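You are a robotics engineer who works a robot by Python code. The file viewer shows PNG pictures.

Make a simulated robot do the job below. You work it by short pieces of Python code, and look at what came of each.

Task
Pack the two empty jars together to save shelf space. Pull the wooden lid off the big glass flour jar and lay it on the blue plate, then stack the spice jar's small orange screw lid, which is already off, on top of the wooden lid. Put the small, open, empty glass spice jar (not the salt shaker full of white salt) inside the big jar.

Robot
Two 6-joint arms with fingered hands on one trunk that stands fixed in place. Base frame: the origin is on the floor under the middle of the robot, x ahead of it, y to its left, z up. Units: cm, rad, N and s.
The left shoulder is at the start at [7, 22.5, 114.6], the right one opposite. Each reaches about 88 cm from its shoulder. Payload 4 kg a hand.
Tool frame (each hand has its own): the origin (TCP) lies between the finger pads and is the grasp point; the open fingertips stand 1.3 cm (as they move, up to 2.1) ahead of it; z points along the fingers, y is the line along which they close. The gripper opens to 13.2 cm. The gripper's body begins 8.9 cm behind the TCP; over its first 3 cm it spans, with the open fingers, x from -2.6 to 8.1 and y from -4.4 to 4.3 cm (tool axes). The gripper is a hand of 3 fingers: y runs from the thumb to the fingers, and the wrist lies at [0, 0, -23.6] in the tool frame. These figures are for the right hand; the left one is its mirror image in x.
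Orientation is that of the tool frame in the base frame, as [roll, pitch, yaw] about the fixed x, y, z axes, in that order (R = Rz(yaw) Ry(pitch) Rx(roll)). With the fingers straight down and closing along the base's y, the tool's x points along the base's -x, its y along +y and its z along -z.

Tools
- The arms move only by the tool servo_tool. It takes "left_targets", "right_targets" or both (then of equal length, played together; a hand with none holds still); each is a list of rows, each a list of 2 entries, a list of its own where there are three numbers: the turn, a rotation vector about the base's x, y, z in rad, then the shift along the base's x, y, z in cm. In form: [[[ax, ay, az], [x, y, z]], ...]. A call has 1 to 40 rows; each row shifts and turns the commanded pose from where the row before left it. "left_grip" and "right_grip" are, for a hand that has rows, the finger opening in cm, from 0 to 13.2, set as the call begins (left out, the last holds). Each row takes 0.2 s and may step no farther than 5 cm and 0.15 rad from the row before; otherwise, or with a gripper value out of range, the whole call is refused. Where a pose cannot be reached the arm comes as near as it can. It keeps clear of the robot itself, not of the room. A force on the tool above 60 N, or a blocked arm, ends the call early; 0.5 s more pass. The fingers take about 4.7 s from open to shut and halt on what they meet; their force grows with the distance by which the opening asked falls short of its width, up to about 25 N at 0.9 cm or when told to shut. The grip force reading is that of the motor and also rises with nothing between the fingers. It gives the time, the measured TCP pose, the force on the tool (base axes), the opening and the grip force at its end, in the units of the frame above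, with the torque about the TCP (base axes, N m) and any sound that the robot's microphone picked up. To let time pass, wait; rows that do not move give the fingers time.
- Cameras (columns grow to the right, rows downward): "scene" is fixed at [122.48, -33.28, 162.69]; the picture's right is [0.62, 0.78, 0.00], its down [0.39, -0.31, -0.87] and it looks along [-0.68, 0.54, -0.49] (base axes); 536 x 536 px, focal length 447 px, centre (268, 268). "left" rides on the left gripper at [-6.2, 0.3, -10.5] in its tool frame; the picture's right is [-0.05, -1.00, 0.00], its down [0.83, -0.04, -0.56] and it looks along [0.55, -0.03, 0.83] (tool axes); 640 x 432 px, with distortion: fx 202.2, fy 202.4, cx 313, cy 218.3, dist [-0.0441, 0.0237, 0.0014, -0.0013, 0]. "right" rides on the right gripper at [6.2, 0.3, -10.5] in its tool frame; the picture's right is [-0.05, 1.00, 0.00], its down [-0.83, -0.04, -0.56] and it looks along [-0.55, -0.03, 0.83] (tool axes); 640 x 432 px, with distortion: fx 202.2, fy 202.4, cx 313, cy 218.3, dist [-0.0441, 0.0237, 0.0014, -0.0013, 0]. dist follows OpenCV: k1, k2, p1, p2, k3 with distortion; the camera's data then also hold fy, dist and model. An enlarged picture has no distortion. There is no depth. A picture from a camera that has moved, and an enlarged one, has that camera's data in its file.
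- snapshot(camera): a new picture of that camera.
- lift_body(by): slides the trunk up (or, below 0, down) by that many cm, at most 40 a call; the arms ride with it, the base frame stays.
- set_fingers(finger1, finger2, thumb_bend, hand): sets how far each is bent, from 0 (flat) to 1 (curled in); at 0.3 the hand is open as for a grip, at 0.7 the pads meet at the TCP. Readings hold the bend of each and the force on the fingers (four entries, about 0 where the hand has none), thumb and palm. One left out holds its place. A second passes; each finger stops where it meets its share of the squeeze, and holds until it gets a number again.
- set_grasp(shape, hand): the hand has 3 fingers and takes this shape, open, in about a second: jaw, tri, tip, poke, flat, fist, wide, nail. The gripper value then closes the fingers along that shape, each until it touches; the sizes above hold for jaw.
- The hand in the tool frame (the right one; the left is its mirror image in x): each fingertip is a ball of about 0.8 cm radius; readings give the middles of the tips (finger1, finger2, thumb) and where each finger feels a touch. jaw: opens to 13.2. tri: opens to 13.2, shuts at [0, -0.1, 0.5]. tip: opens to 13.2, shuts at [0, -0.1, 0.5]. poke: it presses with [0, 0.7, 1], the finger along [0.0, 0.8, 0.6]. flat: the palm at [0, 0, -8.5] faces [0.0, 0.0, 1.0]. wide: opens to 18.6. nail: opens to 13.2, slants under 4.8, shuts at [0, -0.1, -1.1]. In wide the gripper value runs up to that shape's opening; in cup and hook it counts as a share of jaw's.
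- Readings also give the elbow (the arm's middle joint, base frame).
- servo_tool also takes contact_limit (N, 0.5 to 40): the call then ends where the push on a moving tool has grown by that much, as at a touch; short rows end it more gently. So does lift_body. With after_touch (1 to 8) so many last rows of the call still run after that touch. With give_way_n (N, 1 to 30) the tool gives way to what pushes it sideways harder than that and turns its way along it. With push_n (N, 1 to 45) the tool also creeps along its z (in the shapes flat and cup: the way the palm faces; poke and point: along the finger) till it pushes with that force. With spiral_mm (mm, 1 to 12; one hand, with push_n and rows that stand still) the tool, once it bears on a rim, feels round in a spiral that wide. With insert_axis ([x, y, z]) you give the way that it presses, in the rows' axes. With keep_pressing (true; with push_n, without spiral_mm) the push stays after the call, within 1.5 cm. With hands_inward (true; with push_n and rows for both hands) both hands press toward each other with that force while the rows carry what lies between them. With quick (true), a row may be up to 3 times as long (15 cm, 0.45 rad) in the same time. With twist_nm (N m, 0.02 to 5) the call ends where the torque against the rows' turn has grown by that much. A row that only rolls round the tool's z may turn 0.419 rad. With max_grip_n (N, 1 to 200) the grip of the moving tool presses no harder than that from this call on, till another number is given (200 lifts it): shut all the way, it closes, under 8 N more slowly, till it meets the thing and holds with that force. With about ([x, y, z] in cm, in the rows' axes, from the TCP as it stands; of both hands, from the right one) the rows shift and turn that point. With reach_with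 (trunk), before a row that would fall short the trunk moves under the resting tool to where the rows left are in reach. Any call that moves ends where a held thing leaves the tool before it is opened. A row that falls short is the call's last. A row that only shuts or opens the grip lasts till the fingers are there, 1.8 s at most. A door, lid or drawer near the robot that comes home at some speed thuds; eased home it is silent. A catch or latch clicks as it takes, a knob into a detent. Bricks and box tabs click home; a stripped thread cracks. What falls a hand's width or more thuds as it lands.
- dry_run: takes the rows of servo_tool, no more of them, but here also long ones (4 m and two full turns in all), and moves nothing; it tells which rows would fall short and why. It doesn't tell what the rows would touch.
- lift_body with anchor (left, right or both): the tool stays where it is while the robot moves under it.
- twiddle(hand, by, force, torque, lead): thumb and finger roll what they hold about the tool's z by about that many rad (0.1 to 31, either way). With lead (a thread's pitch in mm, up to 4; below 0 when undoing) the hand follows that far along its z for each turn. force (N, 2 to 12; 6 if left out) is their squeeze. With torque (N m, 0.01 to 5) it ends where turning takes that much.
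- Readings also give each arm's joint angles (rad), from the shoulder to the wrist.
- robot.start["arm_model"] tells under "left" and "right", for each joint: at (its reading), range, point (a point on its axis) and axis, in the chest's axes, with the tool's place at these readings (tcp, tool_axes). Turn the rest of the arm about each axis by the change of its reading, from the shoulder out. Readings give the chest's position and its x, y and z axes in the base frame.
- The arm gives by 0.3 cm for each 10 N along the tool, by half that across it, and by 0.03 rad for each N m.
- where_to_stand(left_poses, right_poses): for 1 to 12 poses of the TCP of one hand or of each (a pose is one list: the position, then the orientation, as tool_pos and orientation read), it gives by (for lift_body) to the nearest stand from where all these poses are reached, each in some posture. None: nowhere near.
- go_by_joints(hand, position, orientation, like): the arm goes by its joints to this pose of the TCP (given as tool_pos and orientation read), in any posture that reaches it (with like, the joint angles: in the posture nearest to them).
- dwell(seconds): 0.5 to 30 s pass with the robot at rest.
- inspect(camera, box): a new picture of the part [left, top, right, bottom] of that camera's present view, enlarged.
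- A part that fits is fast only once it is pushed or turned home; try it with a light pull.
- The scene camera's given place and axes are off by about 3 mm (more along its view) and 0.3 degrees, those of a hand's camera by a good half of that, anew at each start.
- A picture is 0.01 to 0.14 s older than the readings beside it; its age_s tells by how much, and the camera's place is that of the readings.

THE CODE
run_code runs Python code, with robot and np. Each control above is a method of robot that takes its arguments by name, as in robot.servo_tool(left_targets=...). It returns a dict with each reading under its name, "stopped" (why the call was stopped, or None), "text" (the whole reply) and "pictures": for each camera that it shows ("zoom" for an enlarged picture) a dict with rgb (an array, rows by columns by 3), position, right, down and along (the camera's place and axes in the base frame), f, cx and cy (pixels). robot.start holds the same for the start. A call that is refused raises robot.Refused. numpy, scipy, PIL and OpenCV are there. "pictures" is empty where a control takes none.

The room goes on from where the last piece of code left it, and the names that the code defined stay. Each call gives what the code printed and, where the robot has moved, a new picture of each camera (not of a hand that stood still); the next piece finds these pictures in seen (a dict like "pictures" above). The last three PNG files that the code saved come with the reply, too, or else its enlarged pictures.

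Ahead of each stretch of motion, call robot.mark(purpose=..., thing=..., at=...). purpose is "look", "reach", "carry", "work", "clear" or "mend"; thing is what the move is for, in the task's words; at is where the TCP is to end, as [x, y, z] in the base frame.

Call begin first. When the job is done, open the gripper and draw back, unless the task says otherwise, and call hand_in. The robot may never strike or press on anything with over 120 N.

Request:
begin()

```text
The code runs in /workdir/runs/start0.
time: 0.0
left_tool_pos: [54.82, 22.64, 124.01]
left_orientation: [-3.142, -0.002, 3.141]
left_contact_force: [0.8, 0.6, 0.3]
left_torque: [0.01, 0.04, -0.02]
left_finger_gap: 13.18
left_grasp_force: 0.0
left_shape: jaw
left_bend: [0.3, 0.3, 0.3]
left_finger forces: [0.0, 0.1, 0.1, 0.1, 0.0, 0.1]
left_fingertips: [[-1.21, 7.42, 0.51], [1.18, 7.4, 0.54], [-0.07, -7.48, 0.45]]
left_joint angles: [2.808, 0.0, 0.0, 1.187, 0.0, -1.604, 1.571]
left_elbow: [20.36, 22.57, 143.87]
right_tool_pos: [54.77, -22.47, 124.17]
right_orientation: [-3.141, -0.001, -3.141]
right_contact_force: [0.0, -0.3, 0.2]
right_torque: [-0.02, 0.0, 0.0]
right_finger_gap: 13.2
right_grasp_force: 0.1
right_shape: jaw
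right_bend: [0.3, 0.3, 0.3]
right_finger forces: [0.0, 0.1, 0.1, 0.0, 0.0, 0.0]
right_fingertips: [[1.15, 7.48, 0.47], [-1.21, 7.37, 0.48], [0.0, -7.46, 0.46]]
right_joint angles: [2.808, 0.0, 0.0, 1.182, 0.0, -1.609, -1.571]
right_elbow: [20.45, -22.38, 144.14]
trunk travel left (down, up): [-67.9, 16.1]
chest position: [2.29, -0.05, 114.59]
chest axes: [[0.9998, 0.0, -0.0191], [0.0, 1.0, 0.0], [0.0191, 0.0, 0.9998]]
at 0 s; pictures: scene, right, left
```

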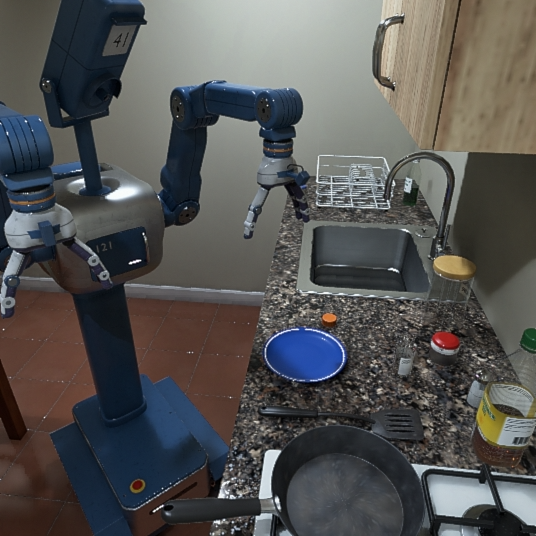

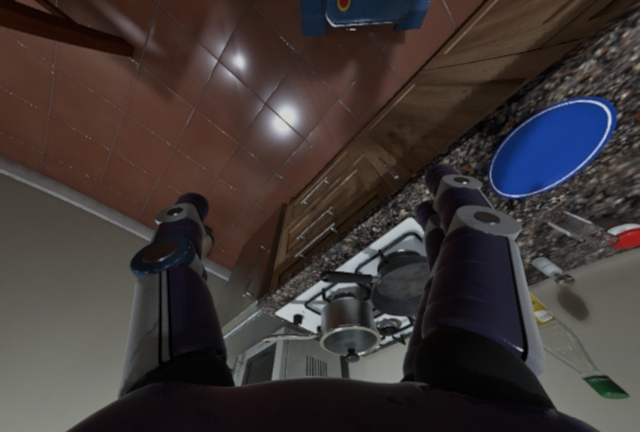

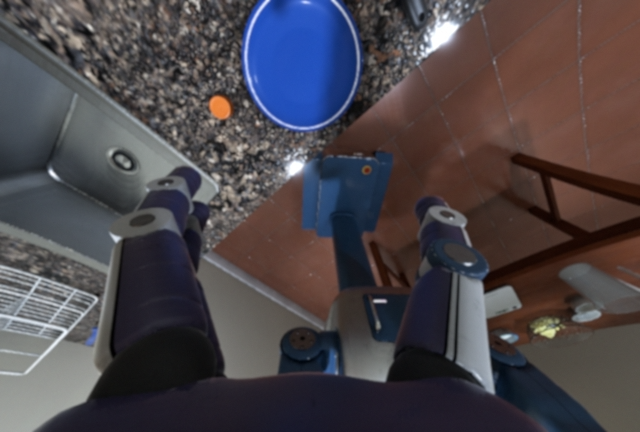

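```python
print(robot.start.keys())
for k,v in robot.start['pictures'].items():
    print(k,{a:b for a,b in v.items() if a!='rgb'})
print(robot.start['arm_model'])
r=robot.inspect(camera='scene',box=[380,230,536,430])
z1=r['pictures']['zoom']
print({a:b for a,b in z1.items() if a!='rgb'}, z1['rgb'].shape)
r=robot.inspect(camera='scene',box=[250,280,390,420])
z2=r['pictures']['zoom']
r=robot.inspect(camera='right',box=[480,160,640,320])
z3=r['pictures']['zoom']
print({a:b for a,b in z3.items() if a!='rgb'})
```

```text
dict_keys(['stopped', 'text', 'time', 'left_tool_pos', 'left_orientation', 'left_contact_force', 'left_torque', 'left_finger_gap', 'left_grasp_force', 'left_shape', 'left_bend', 'left_finger forces', 'left_fingertips', 'left_joint angles', 'left_elbow', 'right_tool_pos', 'right_orientation', 'right_contact_force', 'right_torque', 'right_finger_gap', 'right_grasp_force', 'right_shape', 'right_bend', 'right_finger forces', 'right_fingertips', 'right_joint angles', 'right_elbow', 'trunk travel left (down, up)', 'chest position', 'chest axes', 'pictures', 'arm_model'])
scene {'position': array([122.48, -33.28, 162.69]), 'right': array([0.6208, 0.784 , 0.    ]), 'down': array([ 0.3863, -0.3059, -0.8702]), 'along': array([-0.6822,  0.5402, -0.4928]), 'f': 447.1, 'cx': 268.0, 'cy': 268.0, 'age_s': 0.025}
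right {'position': array([ 48.54, -22.05, 134.67]), 'right': array([ 5.280e-02,  9.986e-01, -4.000e-04]), 'down': array([ 0.8314, -0.0438,  0.5539]), 'along': array([ 0.5531, -0.0296, -0.8326]), 'f': 202.2, 'cx': 313.0, 'cy': 218.3, 'fy': 202.4, 'dist': array([-0.0441,  0.0237,  0.0014, -0.0013,  0.    ]), 'model': 'radial', 'age_s': 0.039}
left {'position': array([ 60.85,  23.  , 134.39]), 'right': array([ 5.140e-02, -9.987e-01,  1.000e-04]), 'down': array([-0.8302, -0.0427,  0.5557]), 'along': array([-0.555 , -0.0286, -0.8313]), 'f': 202.2, 'cx': 313.0, 'cy': 218.3, 'fy': 202.4, 'dist': array([-0.0441,  0.0237,  0.0014, -0.0013,  0.    ]), 'model': 'radial', 'age_s': 0.025}
{'left': {'at': [2.80858, 0.0, 0.0, 1.18647, 0.0, -1.60466, 1.5708], 'range': [[-1.15192, 2.96706], [-0.40143, 2.56563], [0.0, 0.0], [0.03491, 2.51327], [-2.86234, 2.86234], [-2.00713, 2.00713], [-3.00197, 3.00197]], 'point': [[4.81, 15.5, 0.14], [4.81, 22.5, 0.14], [7.79, 22.5, 9.34], [17.62, 22.5, 29.89], [27.54, 22.5, 33.6], [49.07, 22.5, 35.12], [49.27, 22.5, 29.62]], 'axis': [[0.0, -1.0, 0.0], [-0.9511, 0.0, 0.3087], [0.0, 0.0, 0.0], [0.0, 1.0, -0.0001], [-0.9975, 0.0, -0.0704], [0.0, -1.0, 0.0], [-0.0367, 0.0, 0.9993]], 'slides': [False, False, False, False, False, False, False], 'tcp': [49.94, 22.5, 11.5], 'tool_axes': [[-0.9993, 0.0, -0.0367], [0.0, 1.0, 0.0], [0.0367, 0.0, -0.9993]]}, 'right': {'at': [2.80789, 0.0, 0.0, 1.18176, 0.0, -1.60867, -1.5708], 'range': [[-1.15192, 2.96706], [-0.40143, 2.56563], [0.0, 0.0], [0.03491, 2.51327], [-2.86234, 2.86234], [-2.00713, 2.00713], [-3.00197, 3.00197]], 'point': [[4.81, -15.5, 0.14], [4.81, -22.5, 0.14], [7.8, -22.5, 9.34], [17.64, -22.5, 29.88], [27.54, -22.5, 33.63], [49.07, -22.5, 35.24], [49.27, -22.5, 29.74]], 'axis': [[0.0, -1.0, 0.0], [0.9509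, 0.0, -0.3093], [0.0, 0.0, 0.0], [0.0, 1.0, 0.0], [0.9972, 0.0, 0.0745], [0.0, -1.0, 0.0], [0.0366, 0.0, -0.9993]], 'slides': [False, False, False, False, False, False, False], 'tcp': [49.93, -22.5, 11.62], 'tool_axes': [[-0.9993, 0.0, -0.0366], [0.0, 1.0, 0.0], [0.0366, 0.0, -0.9993]]}}
{'position': array([122.48, -33.28, 162.69]), 'right': array([0.6208, 0.784 , 0.    ]), 'down': array([ 0.3863, -0.3059, -0.8702]), 'along': array([-0.6822,  0.5402, -0.4928]), 'f': 1198.3, 'cx': -182.2, 'cy': 101.8, 'age_s': 0.025} (536, 536, 3)
{'position': array([ 48.54, -22.05, 134.67]), 'right': array([ 5.280e-02,  9.986e-01, -4.000e-04]), 'down': array([ 0.8314, -0.0438,  0.5539]), 'along': array([ 0.5531, -0.0296, -0.8326]), 'f': 538.7, 'cx': -239.7, 'cy': 159.3, 'age_s': 0.039}
at 0 s; pictures: 002_zoom.png, 003_zoom.png, 004_zoom.png
```

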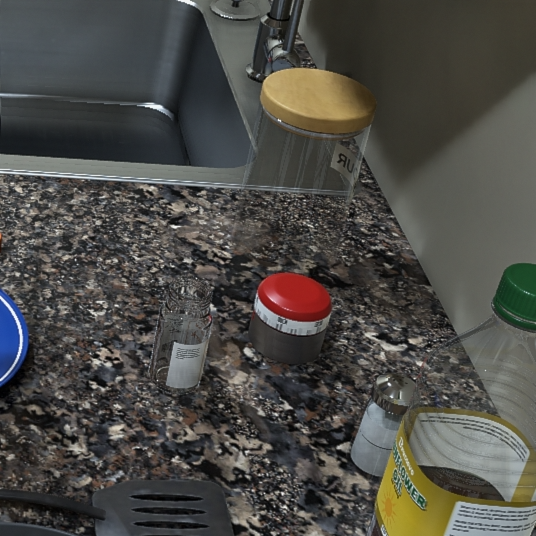

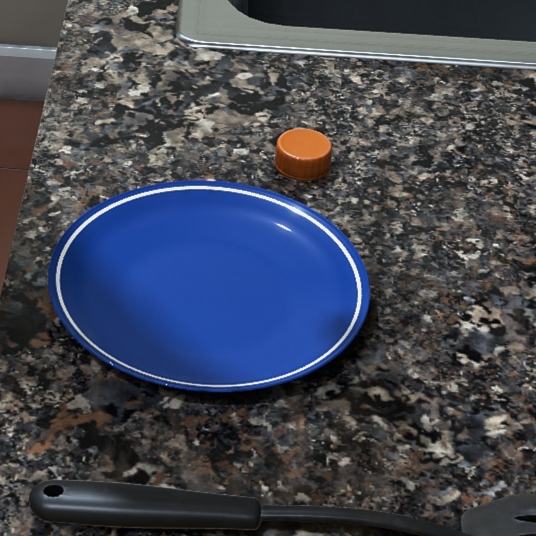

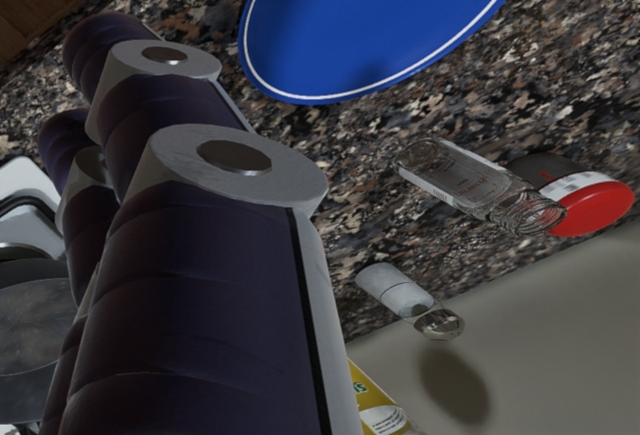

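```python
import cv2
from PIL import Image, ImageDraw
from scipy.spatial.transform import Rotation as Rot
def ray(p,u,v):
    fy=p.get('fy',p['f'])
    if 'dist' in p and p['dist'] is not None and np.any(p['dist']):
        K=np.array([[p['f'],0,p['cx']],[0,fy,p['cy']],[0,0,1]])
        x,y=cv2.undistortPointsIter(np.array([[[u,v]]],float),K,np.array(p['dist'],float),None,None,(cv2.TERM_CRITERIA_COUNT|cv2.TERM_CRITERIA_EPS,100,1e-9))[0,0]
    else:
        x=(u-p['cx'])/p['f'];y=(v-p['cy'])/fy
    d=p['along']+x*p['right']+y*p['down']
    return np.array(p['position'],float),d/np.linalg.norm(d)
def proj(p,P):
    P=np.atleast_2d(np.array(P,float))-p['position']
    c=np.stack([P@p['right'],P@p['down'],P@p['along']],1)
    fy=p.get('fy',p['f'])
    K=np.array([[p['f'],0,p['cx']],[0,fy,p['cy']],[0,0,1]])
    d=np.array(p['dist'],float) if 'dist' in p else np.zeros(5)
    return cv2.projectPoints(c,np.zeros(3),np.zeros(3),K,d)[0][:,0]
def onz(p,u,v,z):
    o,d=ray(p,u,v); return o+d*(z-o[2])/d[2]
def tri(*obs):
    A=np.zeros((3,3));b=np.zeros(3);rs=[]
    for p,u,v in obs:
        o,d=ray(p,u,v);M=np.eye(3)-np.outer(d,d);A+=M;b+=M@o;rs.append((o,M))
    X=np.linalg.solve(A,b)
    return X,[float(np.linalg.norm(M@(X-o))) for o,M in rs]
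np.set_printoptions(precision=3,suppress=True)
S0=robot.start['pictures']
def zoom(cam,box):
    return robot.inspect(camera=cam,box=box)['pictures']['zoom']
z4=zoom('left',[190,0,390,140])
z5=zoom('scene',[405,245,495,335])
z6=zoom('right',[480,85,640,205])
print(tri((z2,303,143),(S0['left'],220,107)))
```

```text
(array([56.633, 39.733, 92.748]), [0.11678510070610444, 0.11678510070611298])
at 0 s; pictures: 005_zoom.png, 006_zoom.png, 007_zoom.png
```

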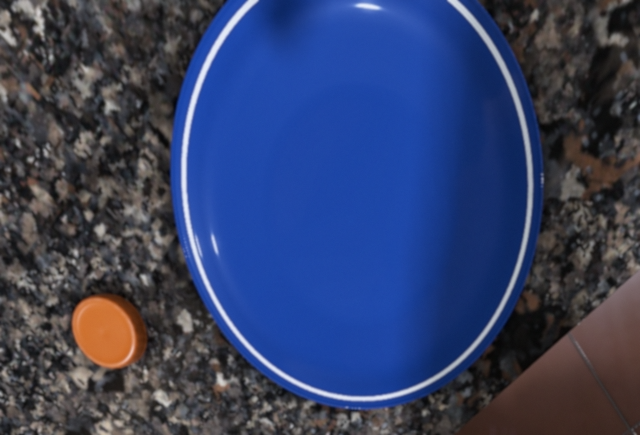

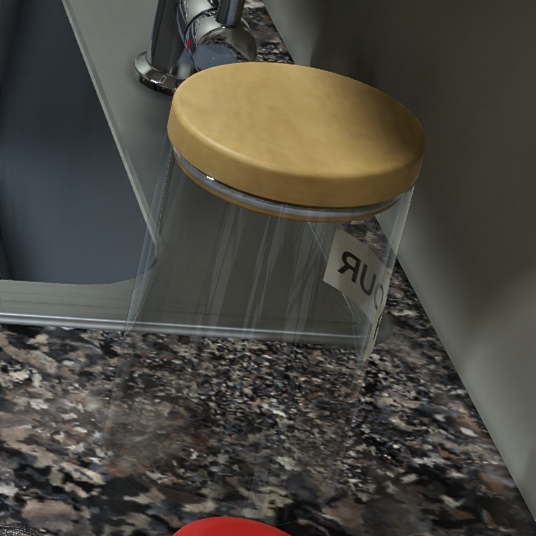

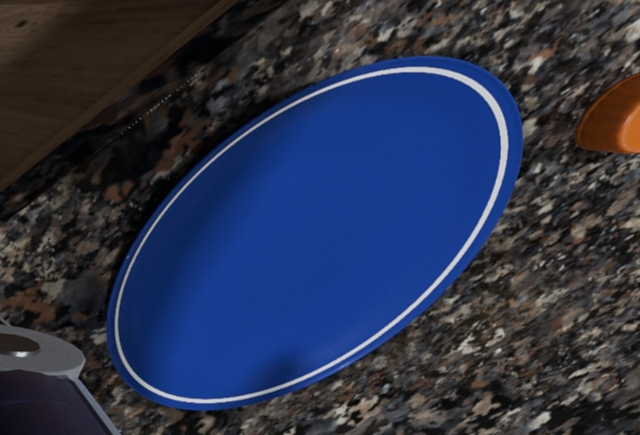

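```python
from scipy.optimize import least_squares
def circ(c,r,n=180):
    t=np.linspace(0,2*np.pi,n,endpoint=False)
    return np.array(c)+np.stack([r*np.cos(t),r*np.sin(t),0*t],1)
def bluepts(p):
    h=cv2.cvtColor(p['rgb'],cv2.COLOR_RGB2HSV)
    m=((h[...,0]>100)&(h[...,0]<125)&(h[...,1]>140)&(h[...,2]>45)).astype(np.uint8)
    m=cv2.morphologyEx(m,cv2.MORPH_OPEN,np.ones((2,2)))
    m=cv2.morphologyEx(m,cv2.MORPH_CLOSE,np.ones((15,15)))
    c=max(cv2.findContours(m,cv2.RETR_EXTERNAL,cv2.CHAIN_APPROX_NONE)[0],key=cv2.contourArea)[:,0]
    H,W=m.shape
    c=c[(c[:,0]>3)&(c[:,1]>3)&(c[:,0]<W-4)&(c[:,1]<H-4)]
    return c[::8]
def fitcirc(obs,x0):
    rays=[(ray(p,u,v)) for p,pts in obs for u,v in pts]
    O=np.array([r[0] for r in rays]);D=np.array([r[1] for r in rays])
    def f(x):
        P=O+D*((x[2]-O[:,2])/D[:,2])[:,None]
        return np.hypot(P[:,0]-x[0],P[:,1]-x[1])-x[3]
    s=least_squares(f,x0,loss='soft_l1',f_scale=0.1)
    return s.x,np.std(s.fun)
print('plate',fitcirc([(p,bluepts(p)) for p in (z2,z4,z6)],[57,22,93,10]))
print('orange top',tri((z2,304,143),(z4,106,331)))
print('spice top',tri((z1,190,292),(z3,541,217)))
print('spice bottom',tri((z1,176,378),(z3,420,160)))
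print('timer top',tri((z1,294,294),(z3,592,210)))
print('salt top',tri((z1,396,384),(z3,443,325)))
print('salt bottom',tri((z1,372,457),(z3,375,277)))
for z in (90,91,92):
    print(z,'orange bottom front',onz(z2,302,181,z), 'spice bot front',onz(z1,174,395,z))
for z in (104,106,108,110,112):
    a=onz(z5,172,101,z);b=onz(z5,426,145,z)
    print(z,'lid',(a+b)/2,np.linalg.norm(a-b))
for z in (91,):
    print('edge',onz(S0['scene'],222,480,z),onz(S0['scene'],266,290,z),'wall',onz(S0['scene'],478,305,z),onz(S0['scene'],510,365,z),'sink',onz(S0['scene'],297,293,z),onz(S0['scene'],470,302,z),'tap',onz(z5,168,75,z))
```

```text
plate (array([63.149, 24.866, 93.021,  9.975]), np.float64(0.17147595554868586))
orange top (array([56.681, 39.708, 92.771]), [0.06414998728944876, 0.06414998728946396])
spice top (array([ 80.068,  39.612, 100.543]), [0.3210759113451987, 0.321075911345202])
spice bottom (array([80.499, 39.311, 91.557]), [0.2602917350003959, 0.26029173500040936])
timer top (array([83.227, 51.079, 96.529]), [0.24186499870843822, 0.24186499870841832])
salt top (array([95.842, 44.024, 98.905]), [0.05023399856450319, 0.050233998564502946])
salt bottom (array([95.983, 43.426, 92.058]), [0.20795182839471385, 0.20795182839470344])
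90 orange bottom front [57.161 39.203 90.   ] spice bot front [80.956 38.656 90.   ]
91 orange bottom front [58.06  38.206 91.   ] spice bot front [81.527 37.666 91.   ]
92 orange bottom front [58.959 37.209 92.   ] spice bot front [82.098 36.677 92.   ]
104 lid [ 71.404  71.271 104.   ] 10.783739888339976
106 lid [ 73.144  67.708 106.   ] 10.41625854949724
108 lid [ 74.885  64.145 108.   ] 10.048777210654512
110 lid [ 76.625  60.582 110.   ] 9.681295871811777
112 lid [ 78.366  57.02  112.   ] 9.313814532969053
edge [77.91  -8.379 91.   ] [33.343 36.539 91.   ] wall [76.958 78.812 91.   ] [94.884 61.191 91.   ] sink [40.347 42.712 91.   ] [74.726 78.447 91.   ] tap [52.417 93.703 91.   ]
at 0 s; pictures: none, as the robot has not moved
```

```python
def zavg(cam,box,n=4):
    ps=[zoom(cam,box) for i in range(n)]
    p=dict(ps[0]); p['rgb']=np.mean([q['rgb'].astype(float) for q in ps],0).round().astype(np.uint8); return p
def save(p,name,s=1.0,gamma=1.0,curves=(),pts=()):
    im=(255*(p['rgb']/255.)**gamma).astype(np.uint8)
    im=cv2.resize(im,None,fx=s,fy=s,interpolation=cv2.INTER_CUBIC)
    cols=[(255,0,0),(0,255,0),(255,255,0),(0,255,255),(255,0,255)]
    for i,c in enumerate(curves):
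        for u,v in proj(p,c):
            if abs(u)<1e4 and abs(v)<1e4: cv2.circle(im,(int(round((u+.5)*s-.5)),int(round((v+.5)*s-.5))),1,cols[i%5],-1)
    Image.fromarray(im).save(name)
zb=zavg('scene',[405,250,495,340]); save(zb,'a.png',1.8,0.7)
zs=zavg('scene',[380,330,430,380]); save(zs,'b.png',1.5,0.7)
zh=zavg('scene',[225,140,335,250]); save(zh,'c.png',1.6,0.7)
```

```text
at 0 s; pictures: a.png, b.png, c.png
```

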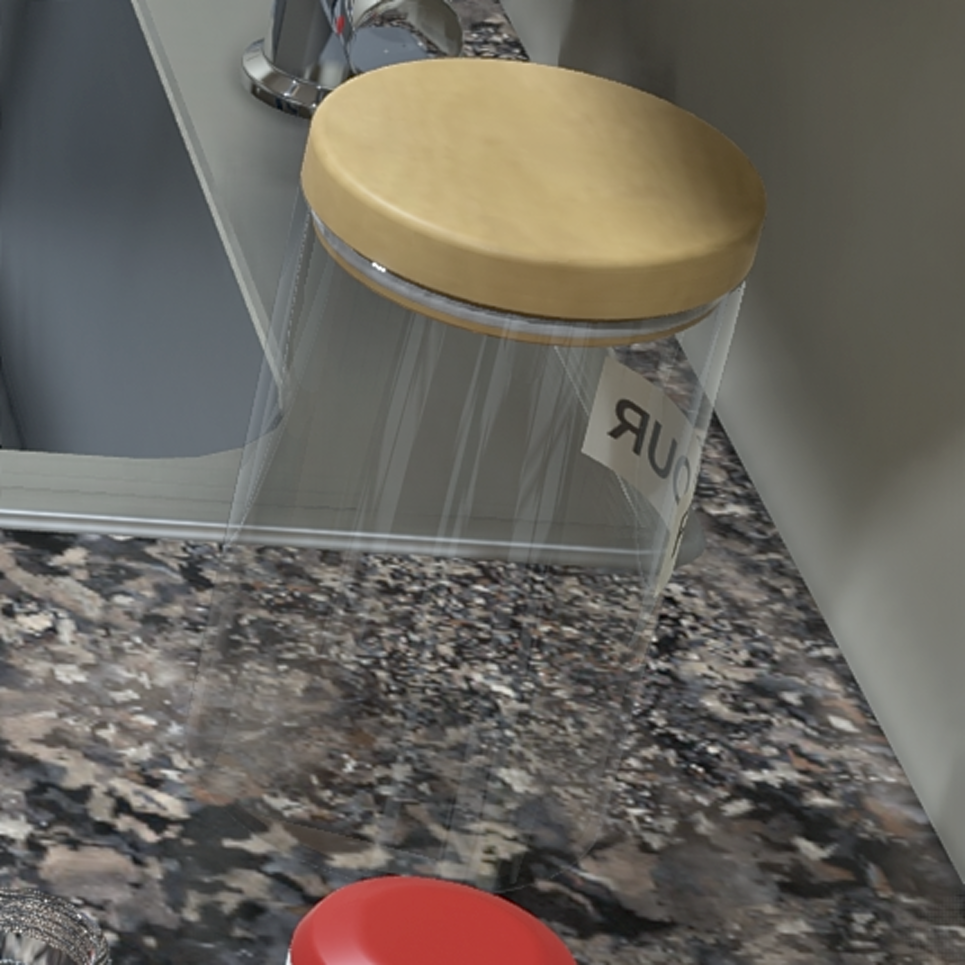

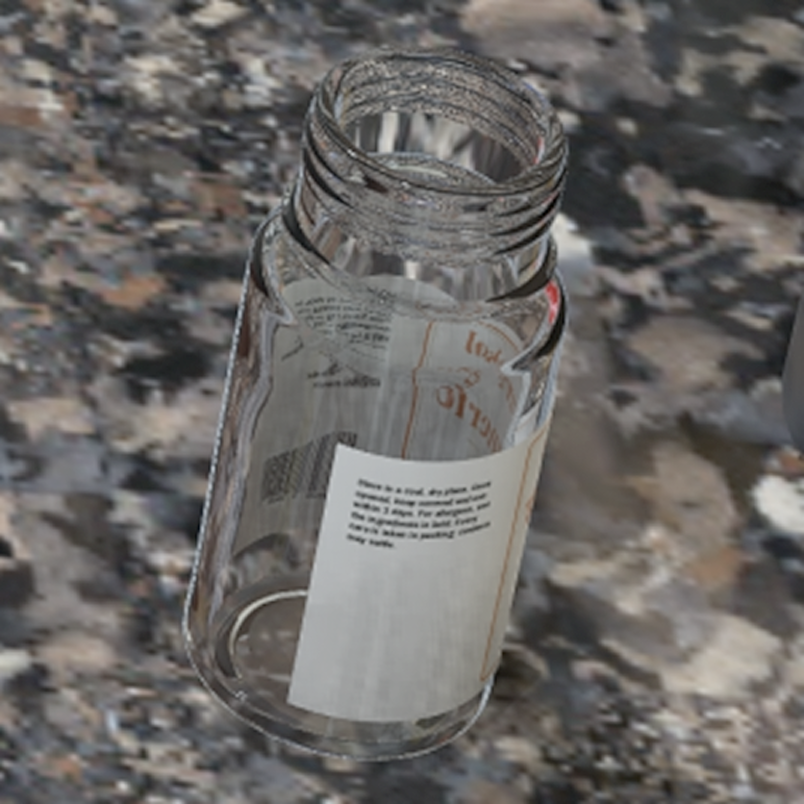

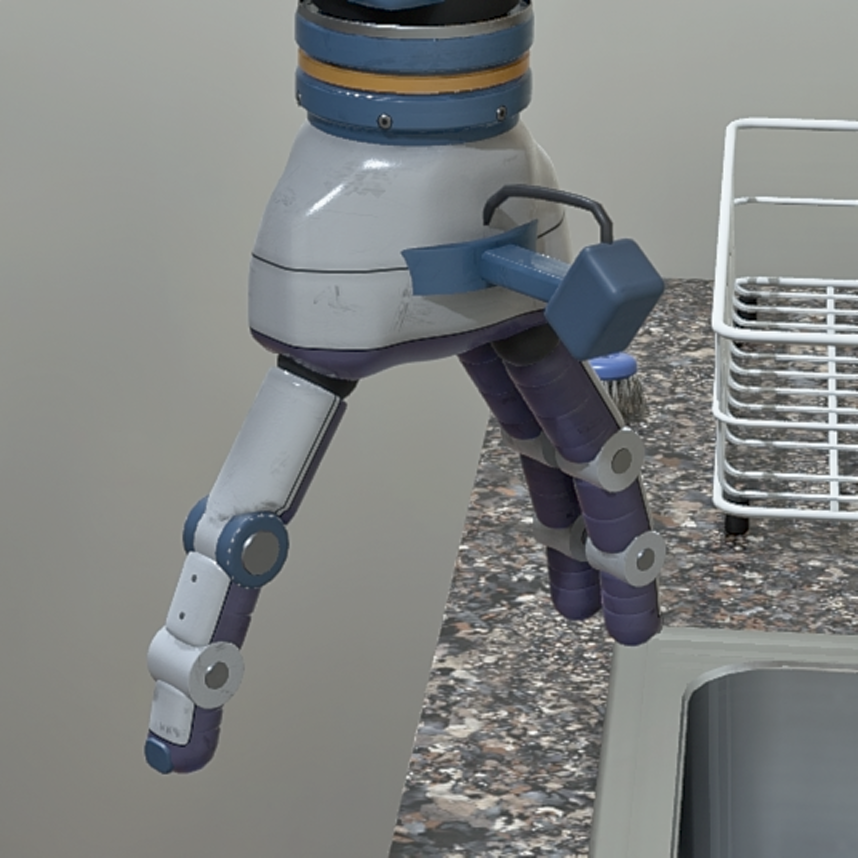

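```python
def fitz(p,pts,s,z):
    P=np.array([onz(p,(u+.5)/s-.5,(v+.5)/s-.5,z) for u,v in pts])
    r=least_squares(lambda x:np.hypot(P[:,0]-x[0],P[:,1]-x[1])-x[2],[P[:,0].mean(),P[:,1].mean(),3]); return r.x,np.std(r.fun)
top=[(345,78),(400,62),(460,57),(530,62),(600,77),(680,108),(740,152),(320,103)]
lb=[(303,190),(340,238),(400,277),(480,306),(560,319),(640,318),(700,305),(745,277)]
jb=[(188,745),(230,810),(300,858),(490,893),(550,878),(600,840)]
pb=[(330,250),(380,295),(480,334),(560,345),(640,342)]
def res(p,pts,s,c,z,r):
    P=np.array([onz(p,(u+.5)/s-.5,(v+.5)/s-.5,z) for u,v in pts]); return np.hypot(P[:,0]-c[0],P[:,1]-c[1])-r
def side(p,pts,s,c,r):
    out=[]
    for u,v in pts:
        o,d=ray(p,(u+.5)/s-.5,(v+.5)/s-.5); n=np.array([-d[1],d[0]]);n/=np.linalg.norm(n); out.append(abs(n@(np.array(c[:2])-o[:2]))-r)
    return np.array(out)
ZC=91.0
def f(x):
    c=x[:2]
    return np.concatenate([res(zb,top,1.8,c,x[2],x[4]-0.1),res(zb,lb,1.8,c,x[3],x[4]),res(zb,jb,1.8,c,ZC+0.1,x[5]-0.1),side(zb,[(298,205),(245,445),(228,530),(745,290),(715,410),(668,590)],1.8,c,x[5]),res(zb,pb,1.8,c,x[6],x[5]-0.4)])
s=least_squares(f,[75,64,108,106.5,5,5,105]);print(s.x,s.fun)
J=s.x
save(zb,'a.png',1.8,0.7,[circ([J[0],J[1],J[2]],J[4]),circ([J[0],J[1],J[3]],J[4]),circ([J[0],J[1],ZC],J[5])])
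st=[(312,100),(335,66),(380,50),(440,50),(500,68),(548,103),(566,145),(545,185),(490,197),(420,186),(360,163),(325,130)]
sb=[(186,640),(205,695),(260,735),(330,757),(400,757),(460,735)]
def f(x):
    c=x[:2]
    return np.concatenate([res(zs,st,1.5,c,x[2],x[3]),res(zs,sb,1.5,c,ZC+0.15,x[4]-0.05),side(zs,[(245,270),(215,450),(190,600),(566,335),(535,500),(500,660)],1.5,c,x[4])])
s=least_squares(f,[80,39,100,1.8,2.1]);print(s.x,s.fun)
SP=s.x
save(zs,'b.png',1.5,0.7,[circ([SP[0],SP[1],SP[2]],SP[3]),circ([SP[0],SP[1],ZC],SP[4])])
save(z3,'c.png',1.5,0.7,[circ([SP[0],SP[1],SP[2]],SP[3],40),circ([SP[0],SP[1],ZC],SP[4],40)])
```

```text
[ 75.246  63.396 108.727 107.268   4.968   4.966 106.345] [ 0.124  0.046  0.029  0.009 -0.029 -0.065 -0.105  0.066 -0.012 -0.071
  0.015  0.073  0.03  -0.042 -0.056 -0.013  0.026 -0.084  0.006  0.033
  0.014  0.119 -0.071 -0.006 -0.023 -0.012  0.023  0.037 -0.108  0.023
  0.064 -0.014 -0.026]
[ 80.293  39.248 100.884   1.642   2.154] [ 0.058  0.01  -0.024 -0.022 -0.012 -0.008  0.016  0.09   0.011 -0.094
 -0.024 -0.001 -0.007  0.087  0.043 -0.018 -0.07  -0.042  0.014 -0.016
 -0.041 -0.005  0.038  0.017]
at 0 s; pictures: a.png, b.png, c.png
```

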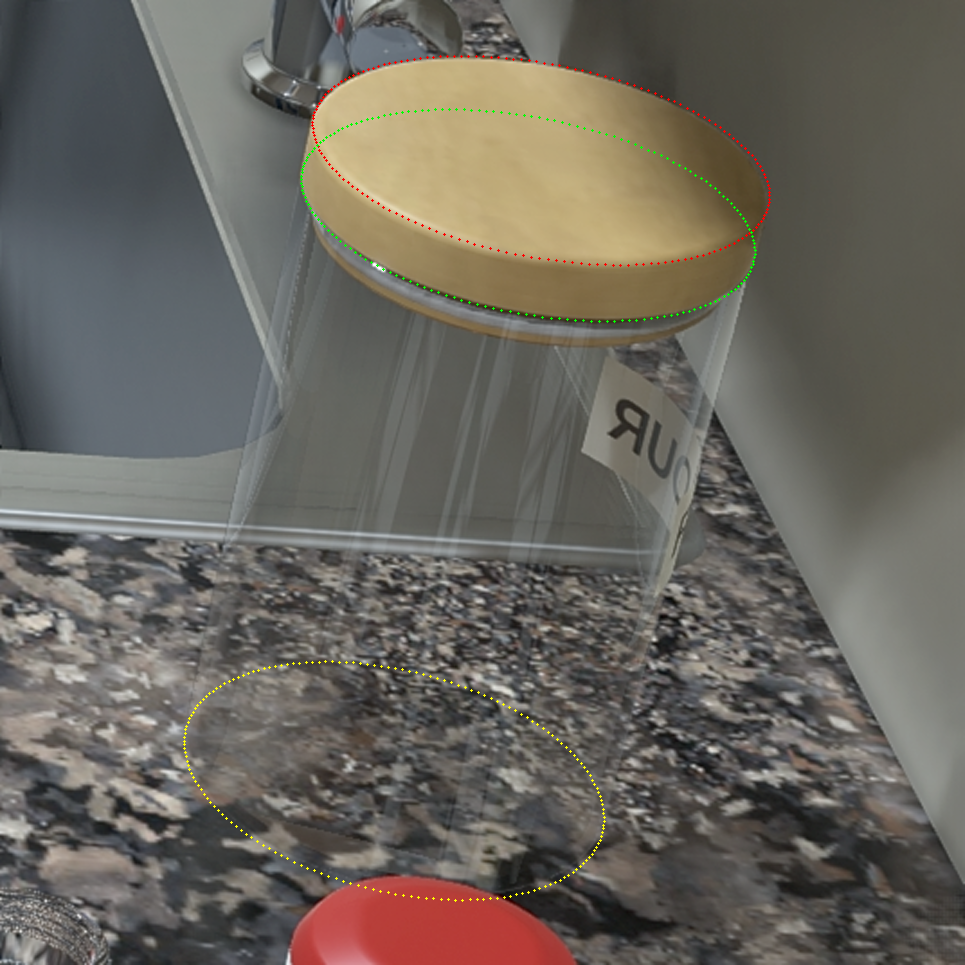

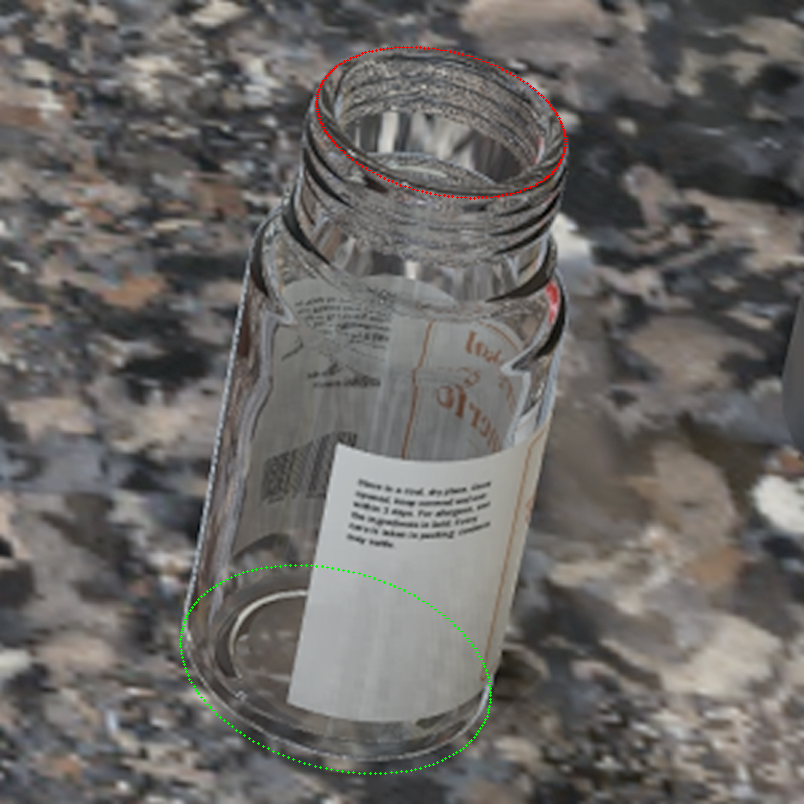

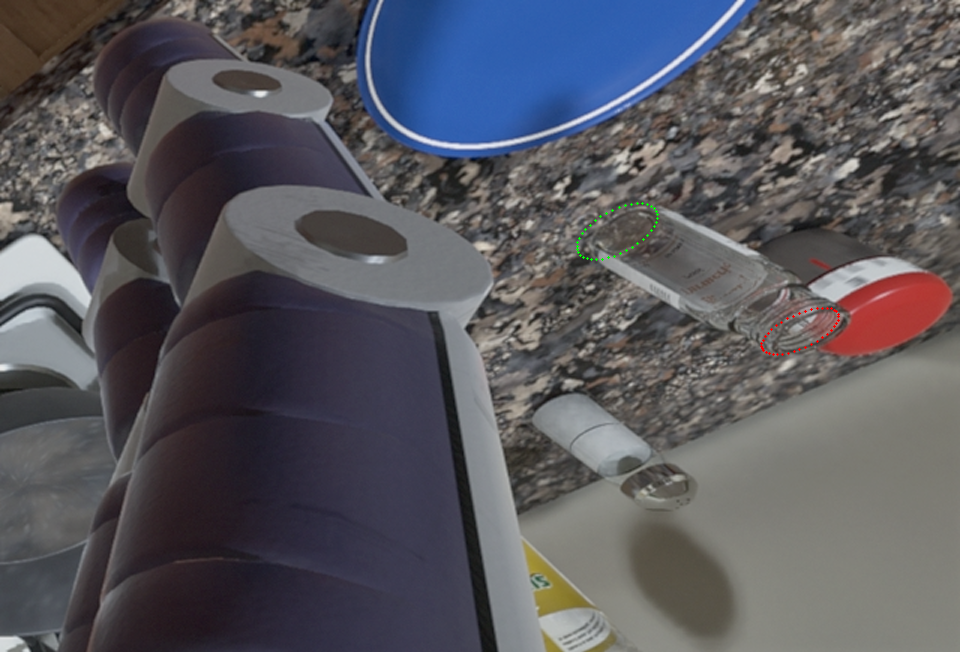

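```python
st0=robot.start
def Rof(o): return Rot.from_euler('xyz',o).as_matrix()
def eul(R): return Rot.from_matrix(R).as_euler('xyz')
RL=Rof(st0['left_orientation']);PL=np.array(st0['left_tool_pos'])
for n,a,b in [('PIP',(621,461),(142,220)),('DIP',(646,558),(166,182)),('T1',(259,552),(457,254)),('T2',(217,675),(445,215))]:
    X,e=tri((zh,a[0]/1.6,a[1]/1.6),(S0['left'],*b)); print(n,RL.T@(X-PL),e[0])
sc=S0['scene']
print('spatula',onz(sc,260,411,92.5),onz(sc,375,420,92),onz(sc,422,440,91.5),onz(sc,418,408,91.5))
print('pan handle',tri((sc,163,512),(S0['right'],322,276)),onz(sc,272,505,100))
print('oil top',tri((sc,531,333),(S0['right'],620,393)))
for z in (140,145,150): print('cab',z,onz(sc,420,150,z),onz(sc,378,87,z),onz(sc,535,153,z))
AM=st0['arm_model']
CH=[np.array(st0['chest position']),np.array(st0['chest axes']).T]
def fk(h,q,full=False):
    m=AM[h];R=np.eye(3);t=np.zeros(3);pts=[]
    for i in range(7):
        a=np.array(m['axis'][i]);p=np.array(m['point'][i]);pts.append(R@p+t)
        if not a.any():continue
        Ri=Rot.from_rotvec(a/np.linalg.norm(a)*(q[i]-m['at'][i])).as_matrix()
        t=R@(p-Ri@p)+t;R=R@Ri
    P=CH[0]+CH[1]@(R@np.array(m['tcp'])+t);RR=CH[1]@R@np.array(m['tool_axes']).T
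    if full:return P,RR,CH[0]+np.array(pts)@CH[1].T
    return P,RR
print(fk('left',st0['left_joint angles'],True))
```

```text
PIP [-1.638  6.354 -4.399] 0.007005113688527226
DIP [-1.749  7.337 -1.321] 0.01868129179632324
T1 [-0.857 -5.583 -4.583] 0.08841140615407293
T2 [-0.736 -6.911 -1.446] 0.08558453363258882
spatula [70.619  5.708 92.5  ] [86.42  22.637 92.   ] [94.973 26.296 91.5  ] [89.646 32.529 91.5  ]
pan handle (array([ 84.901, -21.849, 103.771]), [0.08419122985576905, 0.08419122985576902]) [ 91.474  -7.979 100.   ]
oil top (array([103.634,  35.729, 118.336]), [0.26799680015314, 0.26799680015312244])
cab 140 [ 73.062  43.246 140.   ] [ 11.731 105.093 140.   ] [ 87.823  58.423 140.   ]
cab 145 [ 83.952  26.383 145.   ] [ 36.136  74.601 145.   ] [ 95.46   38.215 145.   ]
cab 150 [ 94.841   9.519 150.   ] [ 60.541  44.109 150.   ] [103.097  18.007 150.   ]
(array([ 52.451,  22.45 , 125.091]), array([[-1.   , -0.   ,  0.017],
       [-0.   ,  1.   , -0.   ],
       [-0.017, -0.   , -1.   ]]), array([[  7.102,  15.45 , 114.638],
       [  7.102,  22.45 , 114.638],
       [ 10.262,  22.45 , 123.778],
       [ 20.494,  22.45 , 144.13 ],
       [ 30.487,  22.45 , 147.638],
       [ 52.043,  22.45 , 148.723],
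       [ 52.136,  22.45 , 143.22 ]]))
at 0 s; pictures: none, as the robot has not moved
```

```python
r=robot.snapshot(camera='scene'); print(r['text'])
d=robot.dry_run(left_targets=[[[0,0,0],[25.4,16.9,-24]]]); print(d['text']); print({k:v for k,v in d.items() if k not in('text','pictures')})
print(robot.where_to_stand(left_poses=[[80.2,39.5,100.5,np.pi,0,np.pi]])['text'])
```

```text
taken
left hand would fall short: row 1 (row 1: the arm is stretched; short by 19.4 cm and 0.0 rad; no clear posture reaches the last pose from here; with reach_with the robot looks for a place from which the rows are in reach)
left fingertips at the last pose, as now bent (base frame): [[81.2, 46.8, 99.5], [78.8, 46.8, 99.5], [80.0, 31.9, 99.6]]
{'stopped': None, 'left hand would fall short': 'row 1 (row 1: the arm is stretched; short by 19.4 cm and 0.0 rad; no clear posture reaches the last pose from here; with reach_with the robot looks for a place from which the rows are in reach)', 'left fingertips at the last pose, as now bent (base frame)': [[81.2, 46.8, 99.5], [78.8, 46.8, 99.5], [80.0, 31.9, 99.6]]}
by: None
at 0 s; pictures: scene
```

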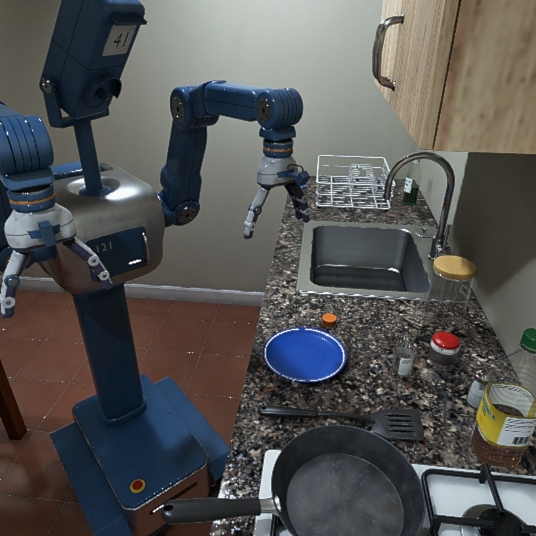

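```python
def Rap(az,pitch,roll=0):
    # hand pointing along azimuth az, pitched down by pitch (90 = straight down), rolled about own z
    R0=np.array([[0,0,-1],[0,1,0],[1,0,0]],float).T
    return Rot.from_euler('z',az,degrees=True).as_matrix()@Rot.from_euler('y',pitch,degrees=True).as_matrix()@R0@Rot.from_euler('z',roll,degrees=True).as_matrix()
print(Rap(0,90))
CMD={h:(np.array(st0[h+'_tool_pos']),Rof(st0[h+'_orientation'])) for h in('left','right')}
def rows_of(start,poses):
    P,R=start;out=[]
    for p,r in poses:
        out.append([Rot.from_matrix(r@R.T).as_rotvec().tolist(),(np.array(p)-P).tolist()]);P,R=np.array(p,float),r
    return out
def dry(h,poses):
    return robot.dry_run(**{h+'_targets':rows_of(CMD[h],poses)})['text'].split('\n')[0]
for x in (62,64,66,68,70,72,74): print(x,dry('left',[([x,22.5,95],Rap(0,90))]))
for p in (65,60,55,50,45): print(p,dry('left',[([80.2,39.5,100.5],Rap(13,p))]))
print(dry('left',[([75.2,63.4,103],Rap(15,30))]))
print(proj(sc,fk('left',st0['left_joint angles'],True)[2]), proj(sc,[PL+[0,0,23.6]]))
```

```text
[[-1.  0.  0.]
 [ 0.  1.  0.]
 [-0.  0. -1.]]
62 every row is in reach
64 every row is in reach
66 every row is in reach
68 every row is in reach
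70 every row is in reach
72 left hand would fall short: row 1 (row 1: the arm is stretched; short by 0.8 cm and 0.0 rad; no clear posture reaches the last pose from here; it does with the tool turned by [0.0, -0.262, 0.0] rad about the base axes; with reach_with the robot looks for a place from which the rows are in reach)
74 left hand would fall short: row 1 (row 1: the arm is stretched; short by 4.6 cm and 0.0 rad; no clear posture reaches the last pose from here; it does with the tool turned by [0.367, -0.367, 0.0] rad about the base axes; with reach_with the robot looks for a place from which the rows are in reach)
65 left hand would fall short: row 1 (row 1: the arm is stretched; short by 2.0 cm and 0.017 rad; no clear posture reaches the last pose from here; it does with the tool turned by [0.052, -0.262, 0.0] rad about the base axes; with reach_with the robot looks for a place from which the rows are in reach)
60 every row is in reach
55 every row is in reach
50 every row is in reach
45 every row is in reach
every row is in reach
[[151.905 206.649]
 [173.737 201.174]
 [175.719 173.717]
 [187.392 102.458]
 [208.181  91.948]
 [267.817  99.216]
 [268.115 128.911]] [[277.806 107.292]]
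at 0 s; pictures: scene
```

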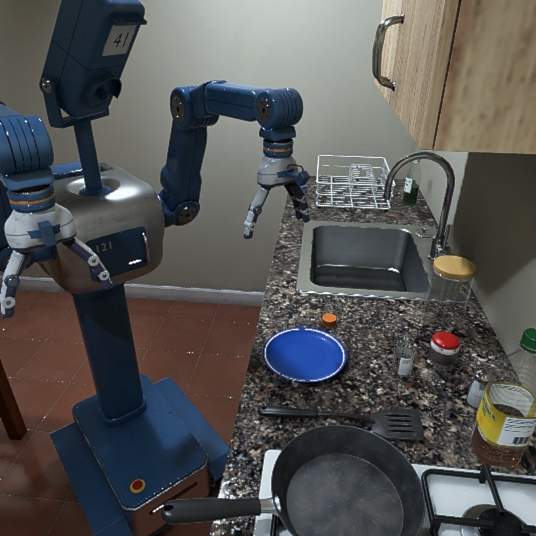

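```python
CH=[np.array([4.48,0.08,114.4]),Rot.from_euler('y',0.0367).as_matrix()]
print(fk('left',st0['left_joint angles'])[0],fk('right',st0['right_joint angles'])[0])
IDX=[0,1,3,4,5,6]
def ik(h,P,R,q0):
    q0=np.array(q0,float)
    def f(x):
        q=np.zeros(7);q[IDX]=x;p,r=fk(h,q)
        return np.concatenate([p-P,30*Rot.from_matrix(r@R.T).as_rotvec(),0.02*(x-q0[IDX])])
    s=least_squares(f,q0[IDX],method='lm');q=np.zeros(7);q[IDX]=s.x
    return q,np.linalg.norm(s.fun[:6])
def marg(h,q):
    rg=np.array(AM[h]['range']);return np.minimum(q-rg[:,0],rg[:,1]-q)[IDX].min()
Q={h:np.array(st0[h+'_joint angles']) for h in('left','right')}
def track(h,poses,q=None,start=None,n=5):
    q=Q[h] if q is None else q;P,R=start or CMD[h];out=[]
    for p,r in poses:
        p=np.array(p,float);rv=Rot.from_matrix(r@R.T).as_rotvec()
        for t in np.linspace(0,1,n+1)[1:]:
            q,e=ik(h,P+t*(p-P),Rot.from_rotvec(rv*t).as_matrix()@R,q)
        out.append((q,e));P,R=p,r
    return out
for H in ([52,8,98],[56,8,98],[60,8,98],[56,11,98],[60,11,98],[63,11,98],[60,14,98]):
    H=np.array(H,float);print('H',H)
    for az in (45,60,75):
        q,e=track('right',[(H+[0,0,5],Rap(az,0))])[0];print('  R',az,q,round(e,2))
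    for q,e in track('left',[(H+[0,0,27.5],Rap(0,90)),(H+[0,0,10.5],Rap(0,90)),(H+[0,0,12],Rap(-60,25))]):print('  L',q,round(e,2))
```

```text
[ 54.819  22.58  124.017] [ 54.789 -22.42  124.178]
H [52.  8. 98.]
  R 45 [ 2.747 -1.571  0.     2.297  3.429 -1.563 -3.446] 0.36
  R 60 [ 2.416 -0.671  0.     2.2    2.646 -1.747 -4.262] 0.0
  R 75 [ 2.318 -0.368  0.     2.022  2.155 -1.646 -4.378] 0.0
  L [ 2.864 -0.309  0.     1.15   0.297 -1.678  1.696] 0.0
  L [ 2.836 -0.447  0.     1.619  0.454 -1.205  1.549] 0.0
  L [ 2.894  0.28   0.     2.26   1.522 -0.741 -0.903] 0.0
H [56.  8. 98.]
  R 45 [ 2.506 -0.98   0.     2.181  3.104 -1.584 -3.992] 0.0
  R 60 [ 2.355 -0.524  0.     2.063  2.534 -1.617 -4.308] 0.0
  R 75 [ 2.263 -0.299  0.     1.87   2.099 -1.557 -4.316] 0.0
  L [ 2.699 -0.274  0.     0.918  0.248 -1.743  1.738] 0.0
  L [ 2.702 -0.38   0.     1.441  0.36  -1.236  1.622] 0.0
  L [ 2.799  0.218  0.     2.115  1.507 -0.799 -0.831] 0.0
H [60.  8. 98.]
  R 45 [ 2.405 -0.741  0.     2.049  2.945 -1.497 -4.172] 0.0
  R 60 [ 2.295 -0.421  0.     1.916  2.452 -1.502 -4.306] 0.0
  R 75 [ 2.198 -0.248  0.     1.705  2.049 -1.483 -4.239] 0.0
  L [ 2.473 -0.242  0.     0.555  0.196 -1.88   1.786] 0.0
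  L [ 2.562 -0.326  0.     1.234  0.278 -1.297  1.681] 0.0
  L [ 2.705  0.174  0.     1.962  1.483 -0.84  -0.751] 0.0
H [56. 11. 98.]
  R 45 [ 2.995 -1.931  0.     2.134  3.521 -1.309 -3.093] 0.0
  R 60 [ 2.38  -0.667  0.     2.028  2.66  -1.61  -4.213] 0.0
  R 75 [ 2.269 -0.41   0.     1.844  2.204 -1.567 -4.27 ] 0.0
  L [ 2.721 -0.222  0.     0.973  0.203 -1.718  1.696] 0.0
  L [ 2.71  -0.309  0.     1.48   0.297 -1.208  1.6  ] 0.0
  L [ 2.812  0.379  0.     2.098  1.327 -0.719 -0.77 ] 0.0
H [60. 11. 98.]
  R 45 [ 2.441 -0.88   0.     2.003  3.049 -1.439 -4.078] 0.0
  R 60 [ 2.306 -0.536  0.     1.882  2.554 -1.492 -4.246] 0.0
  R 75 [ 2.199 -0.339  0.     1.678  2.137 -1.479 -4.21 ] 0.0
  L [ 2.517 -0.196  0.     0.649  0.163 -1.838  1.733] 0.0
  L [ 2.575 -0.264  0.     1.277  0.23  -1.272  1.65 ] 0.0
  L [ 2.712  0.302  0.     1.946  1.337 -0.795 -0.71 ] 0.0
H [63. 11. 98.]
  R 45 [ 2.364 -0.736  0.     1.898  2.951 -1.373 -4.176] 0.0
  R 60 [ 2.251 -0.462  0.     1.765  2.489 -1.41  -4.241] 0.0
  R 75 [ 2.141 -0.297  0.     1.543  2.089 -1.421 -4.151] 0.0
  L [ 2.259 -0.18   0.     0.187  0.125 -2.032  1.769] 0.62
  L [ 2.464 -0.237  0.     1.096  0.186 -1.34   1.681] 0.0
  L [ 2.638  0.259  0.     1.824  1.333 -0.838 -0.654] 0.0
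H [60. 14. 98.]
  R 45 [ 2.481 -1.007  0.     1.949  3.138 -1.366 -3.993] 0.0
  R 60 [ 2.318 -0.64   0.     1.84   2.647 -1.466 -4.187] 0.0
  R 75 [ 2.199 -0.425  0.     1.643  2.219 -1.465 -4.176] 0.0
  L [ 2.546 -0.148  0.     0.711  0.124 -1.81   1.686] 0.0
  L [ 2.584 -0.199  0.     1.31   0.176 -1.253  1.625] 0.0
  L [ 2.722  0.425  0.     1.921  1.176 -0.761 -0.643] 0.0
at 0 s; pictures: none, as the robot has not moved
```

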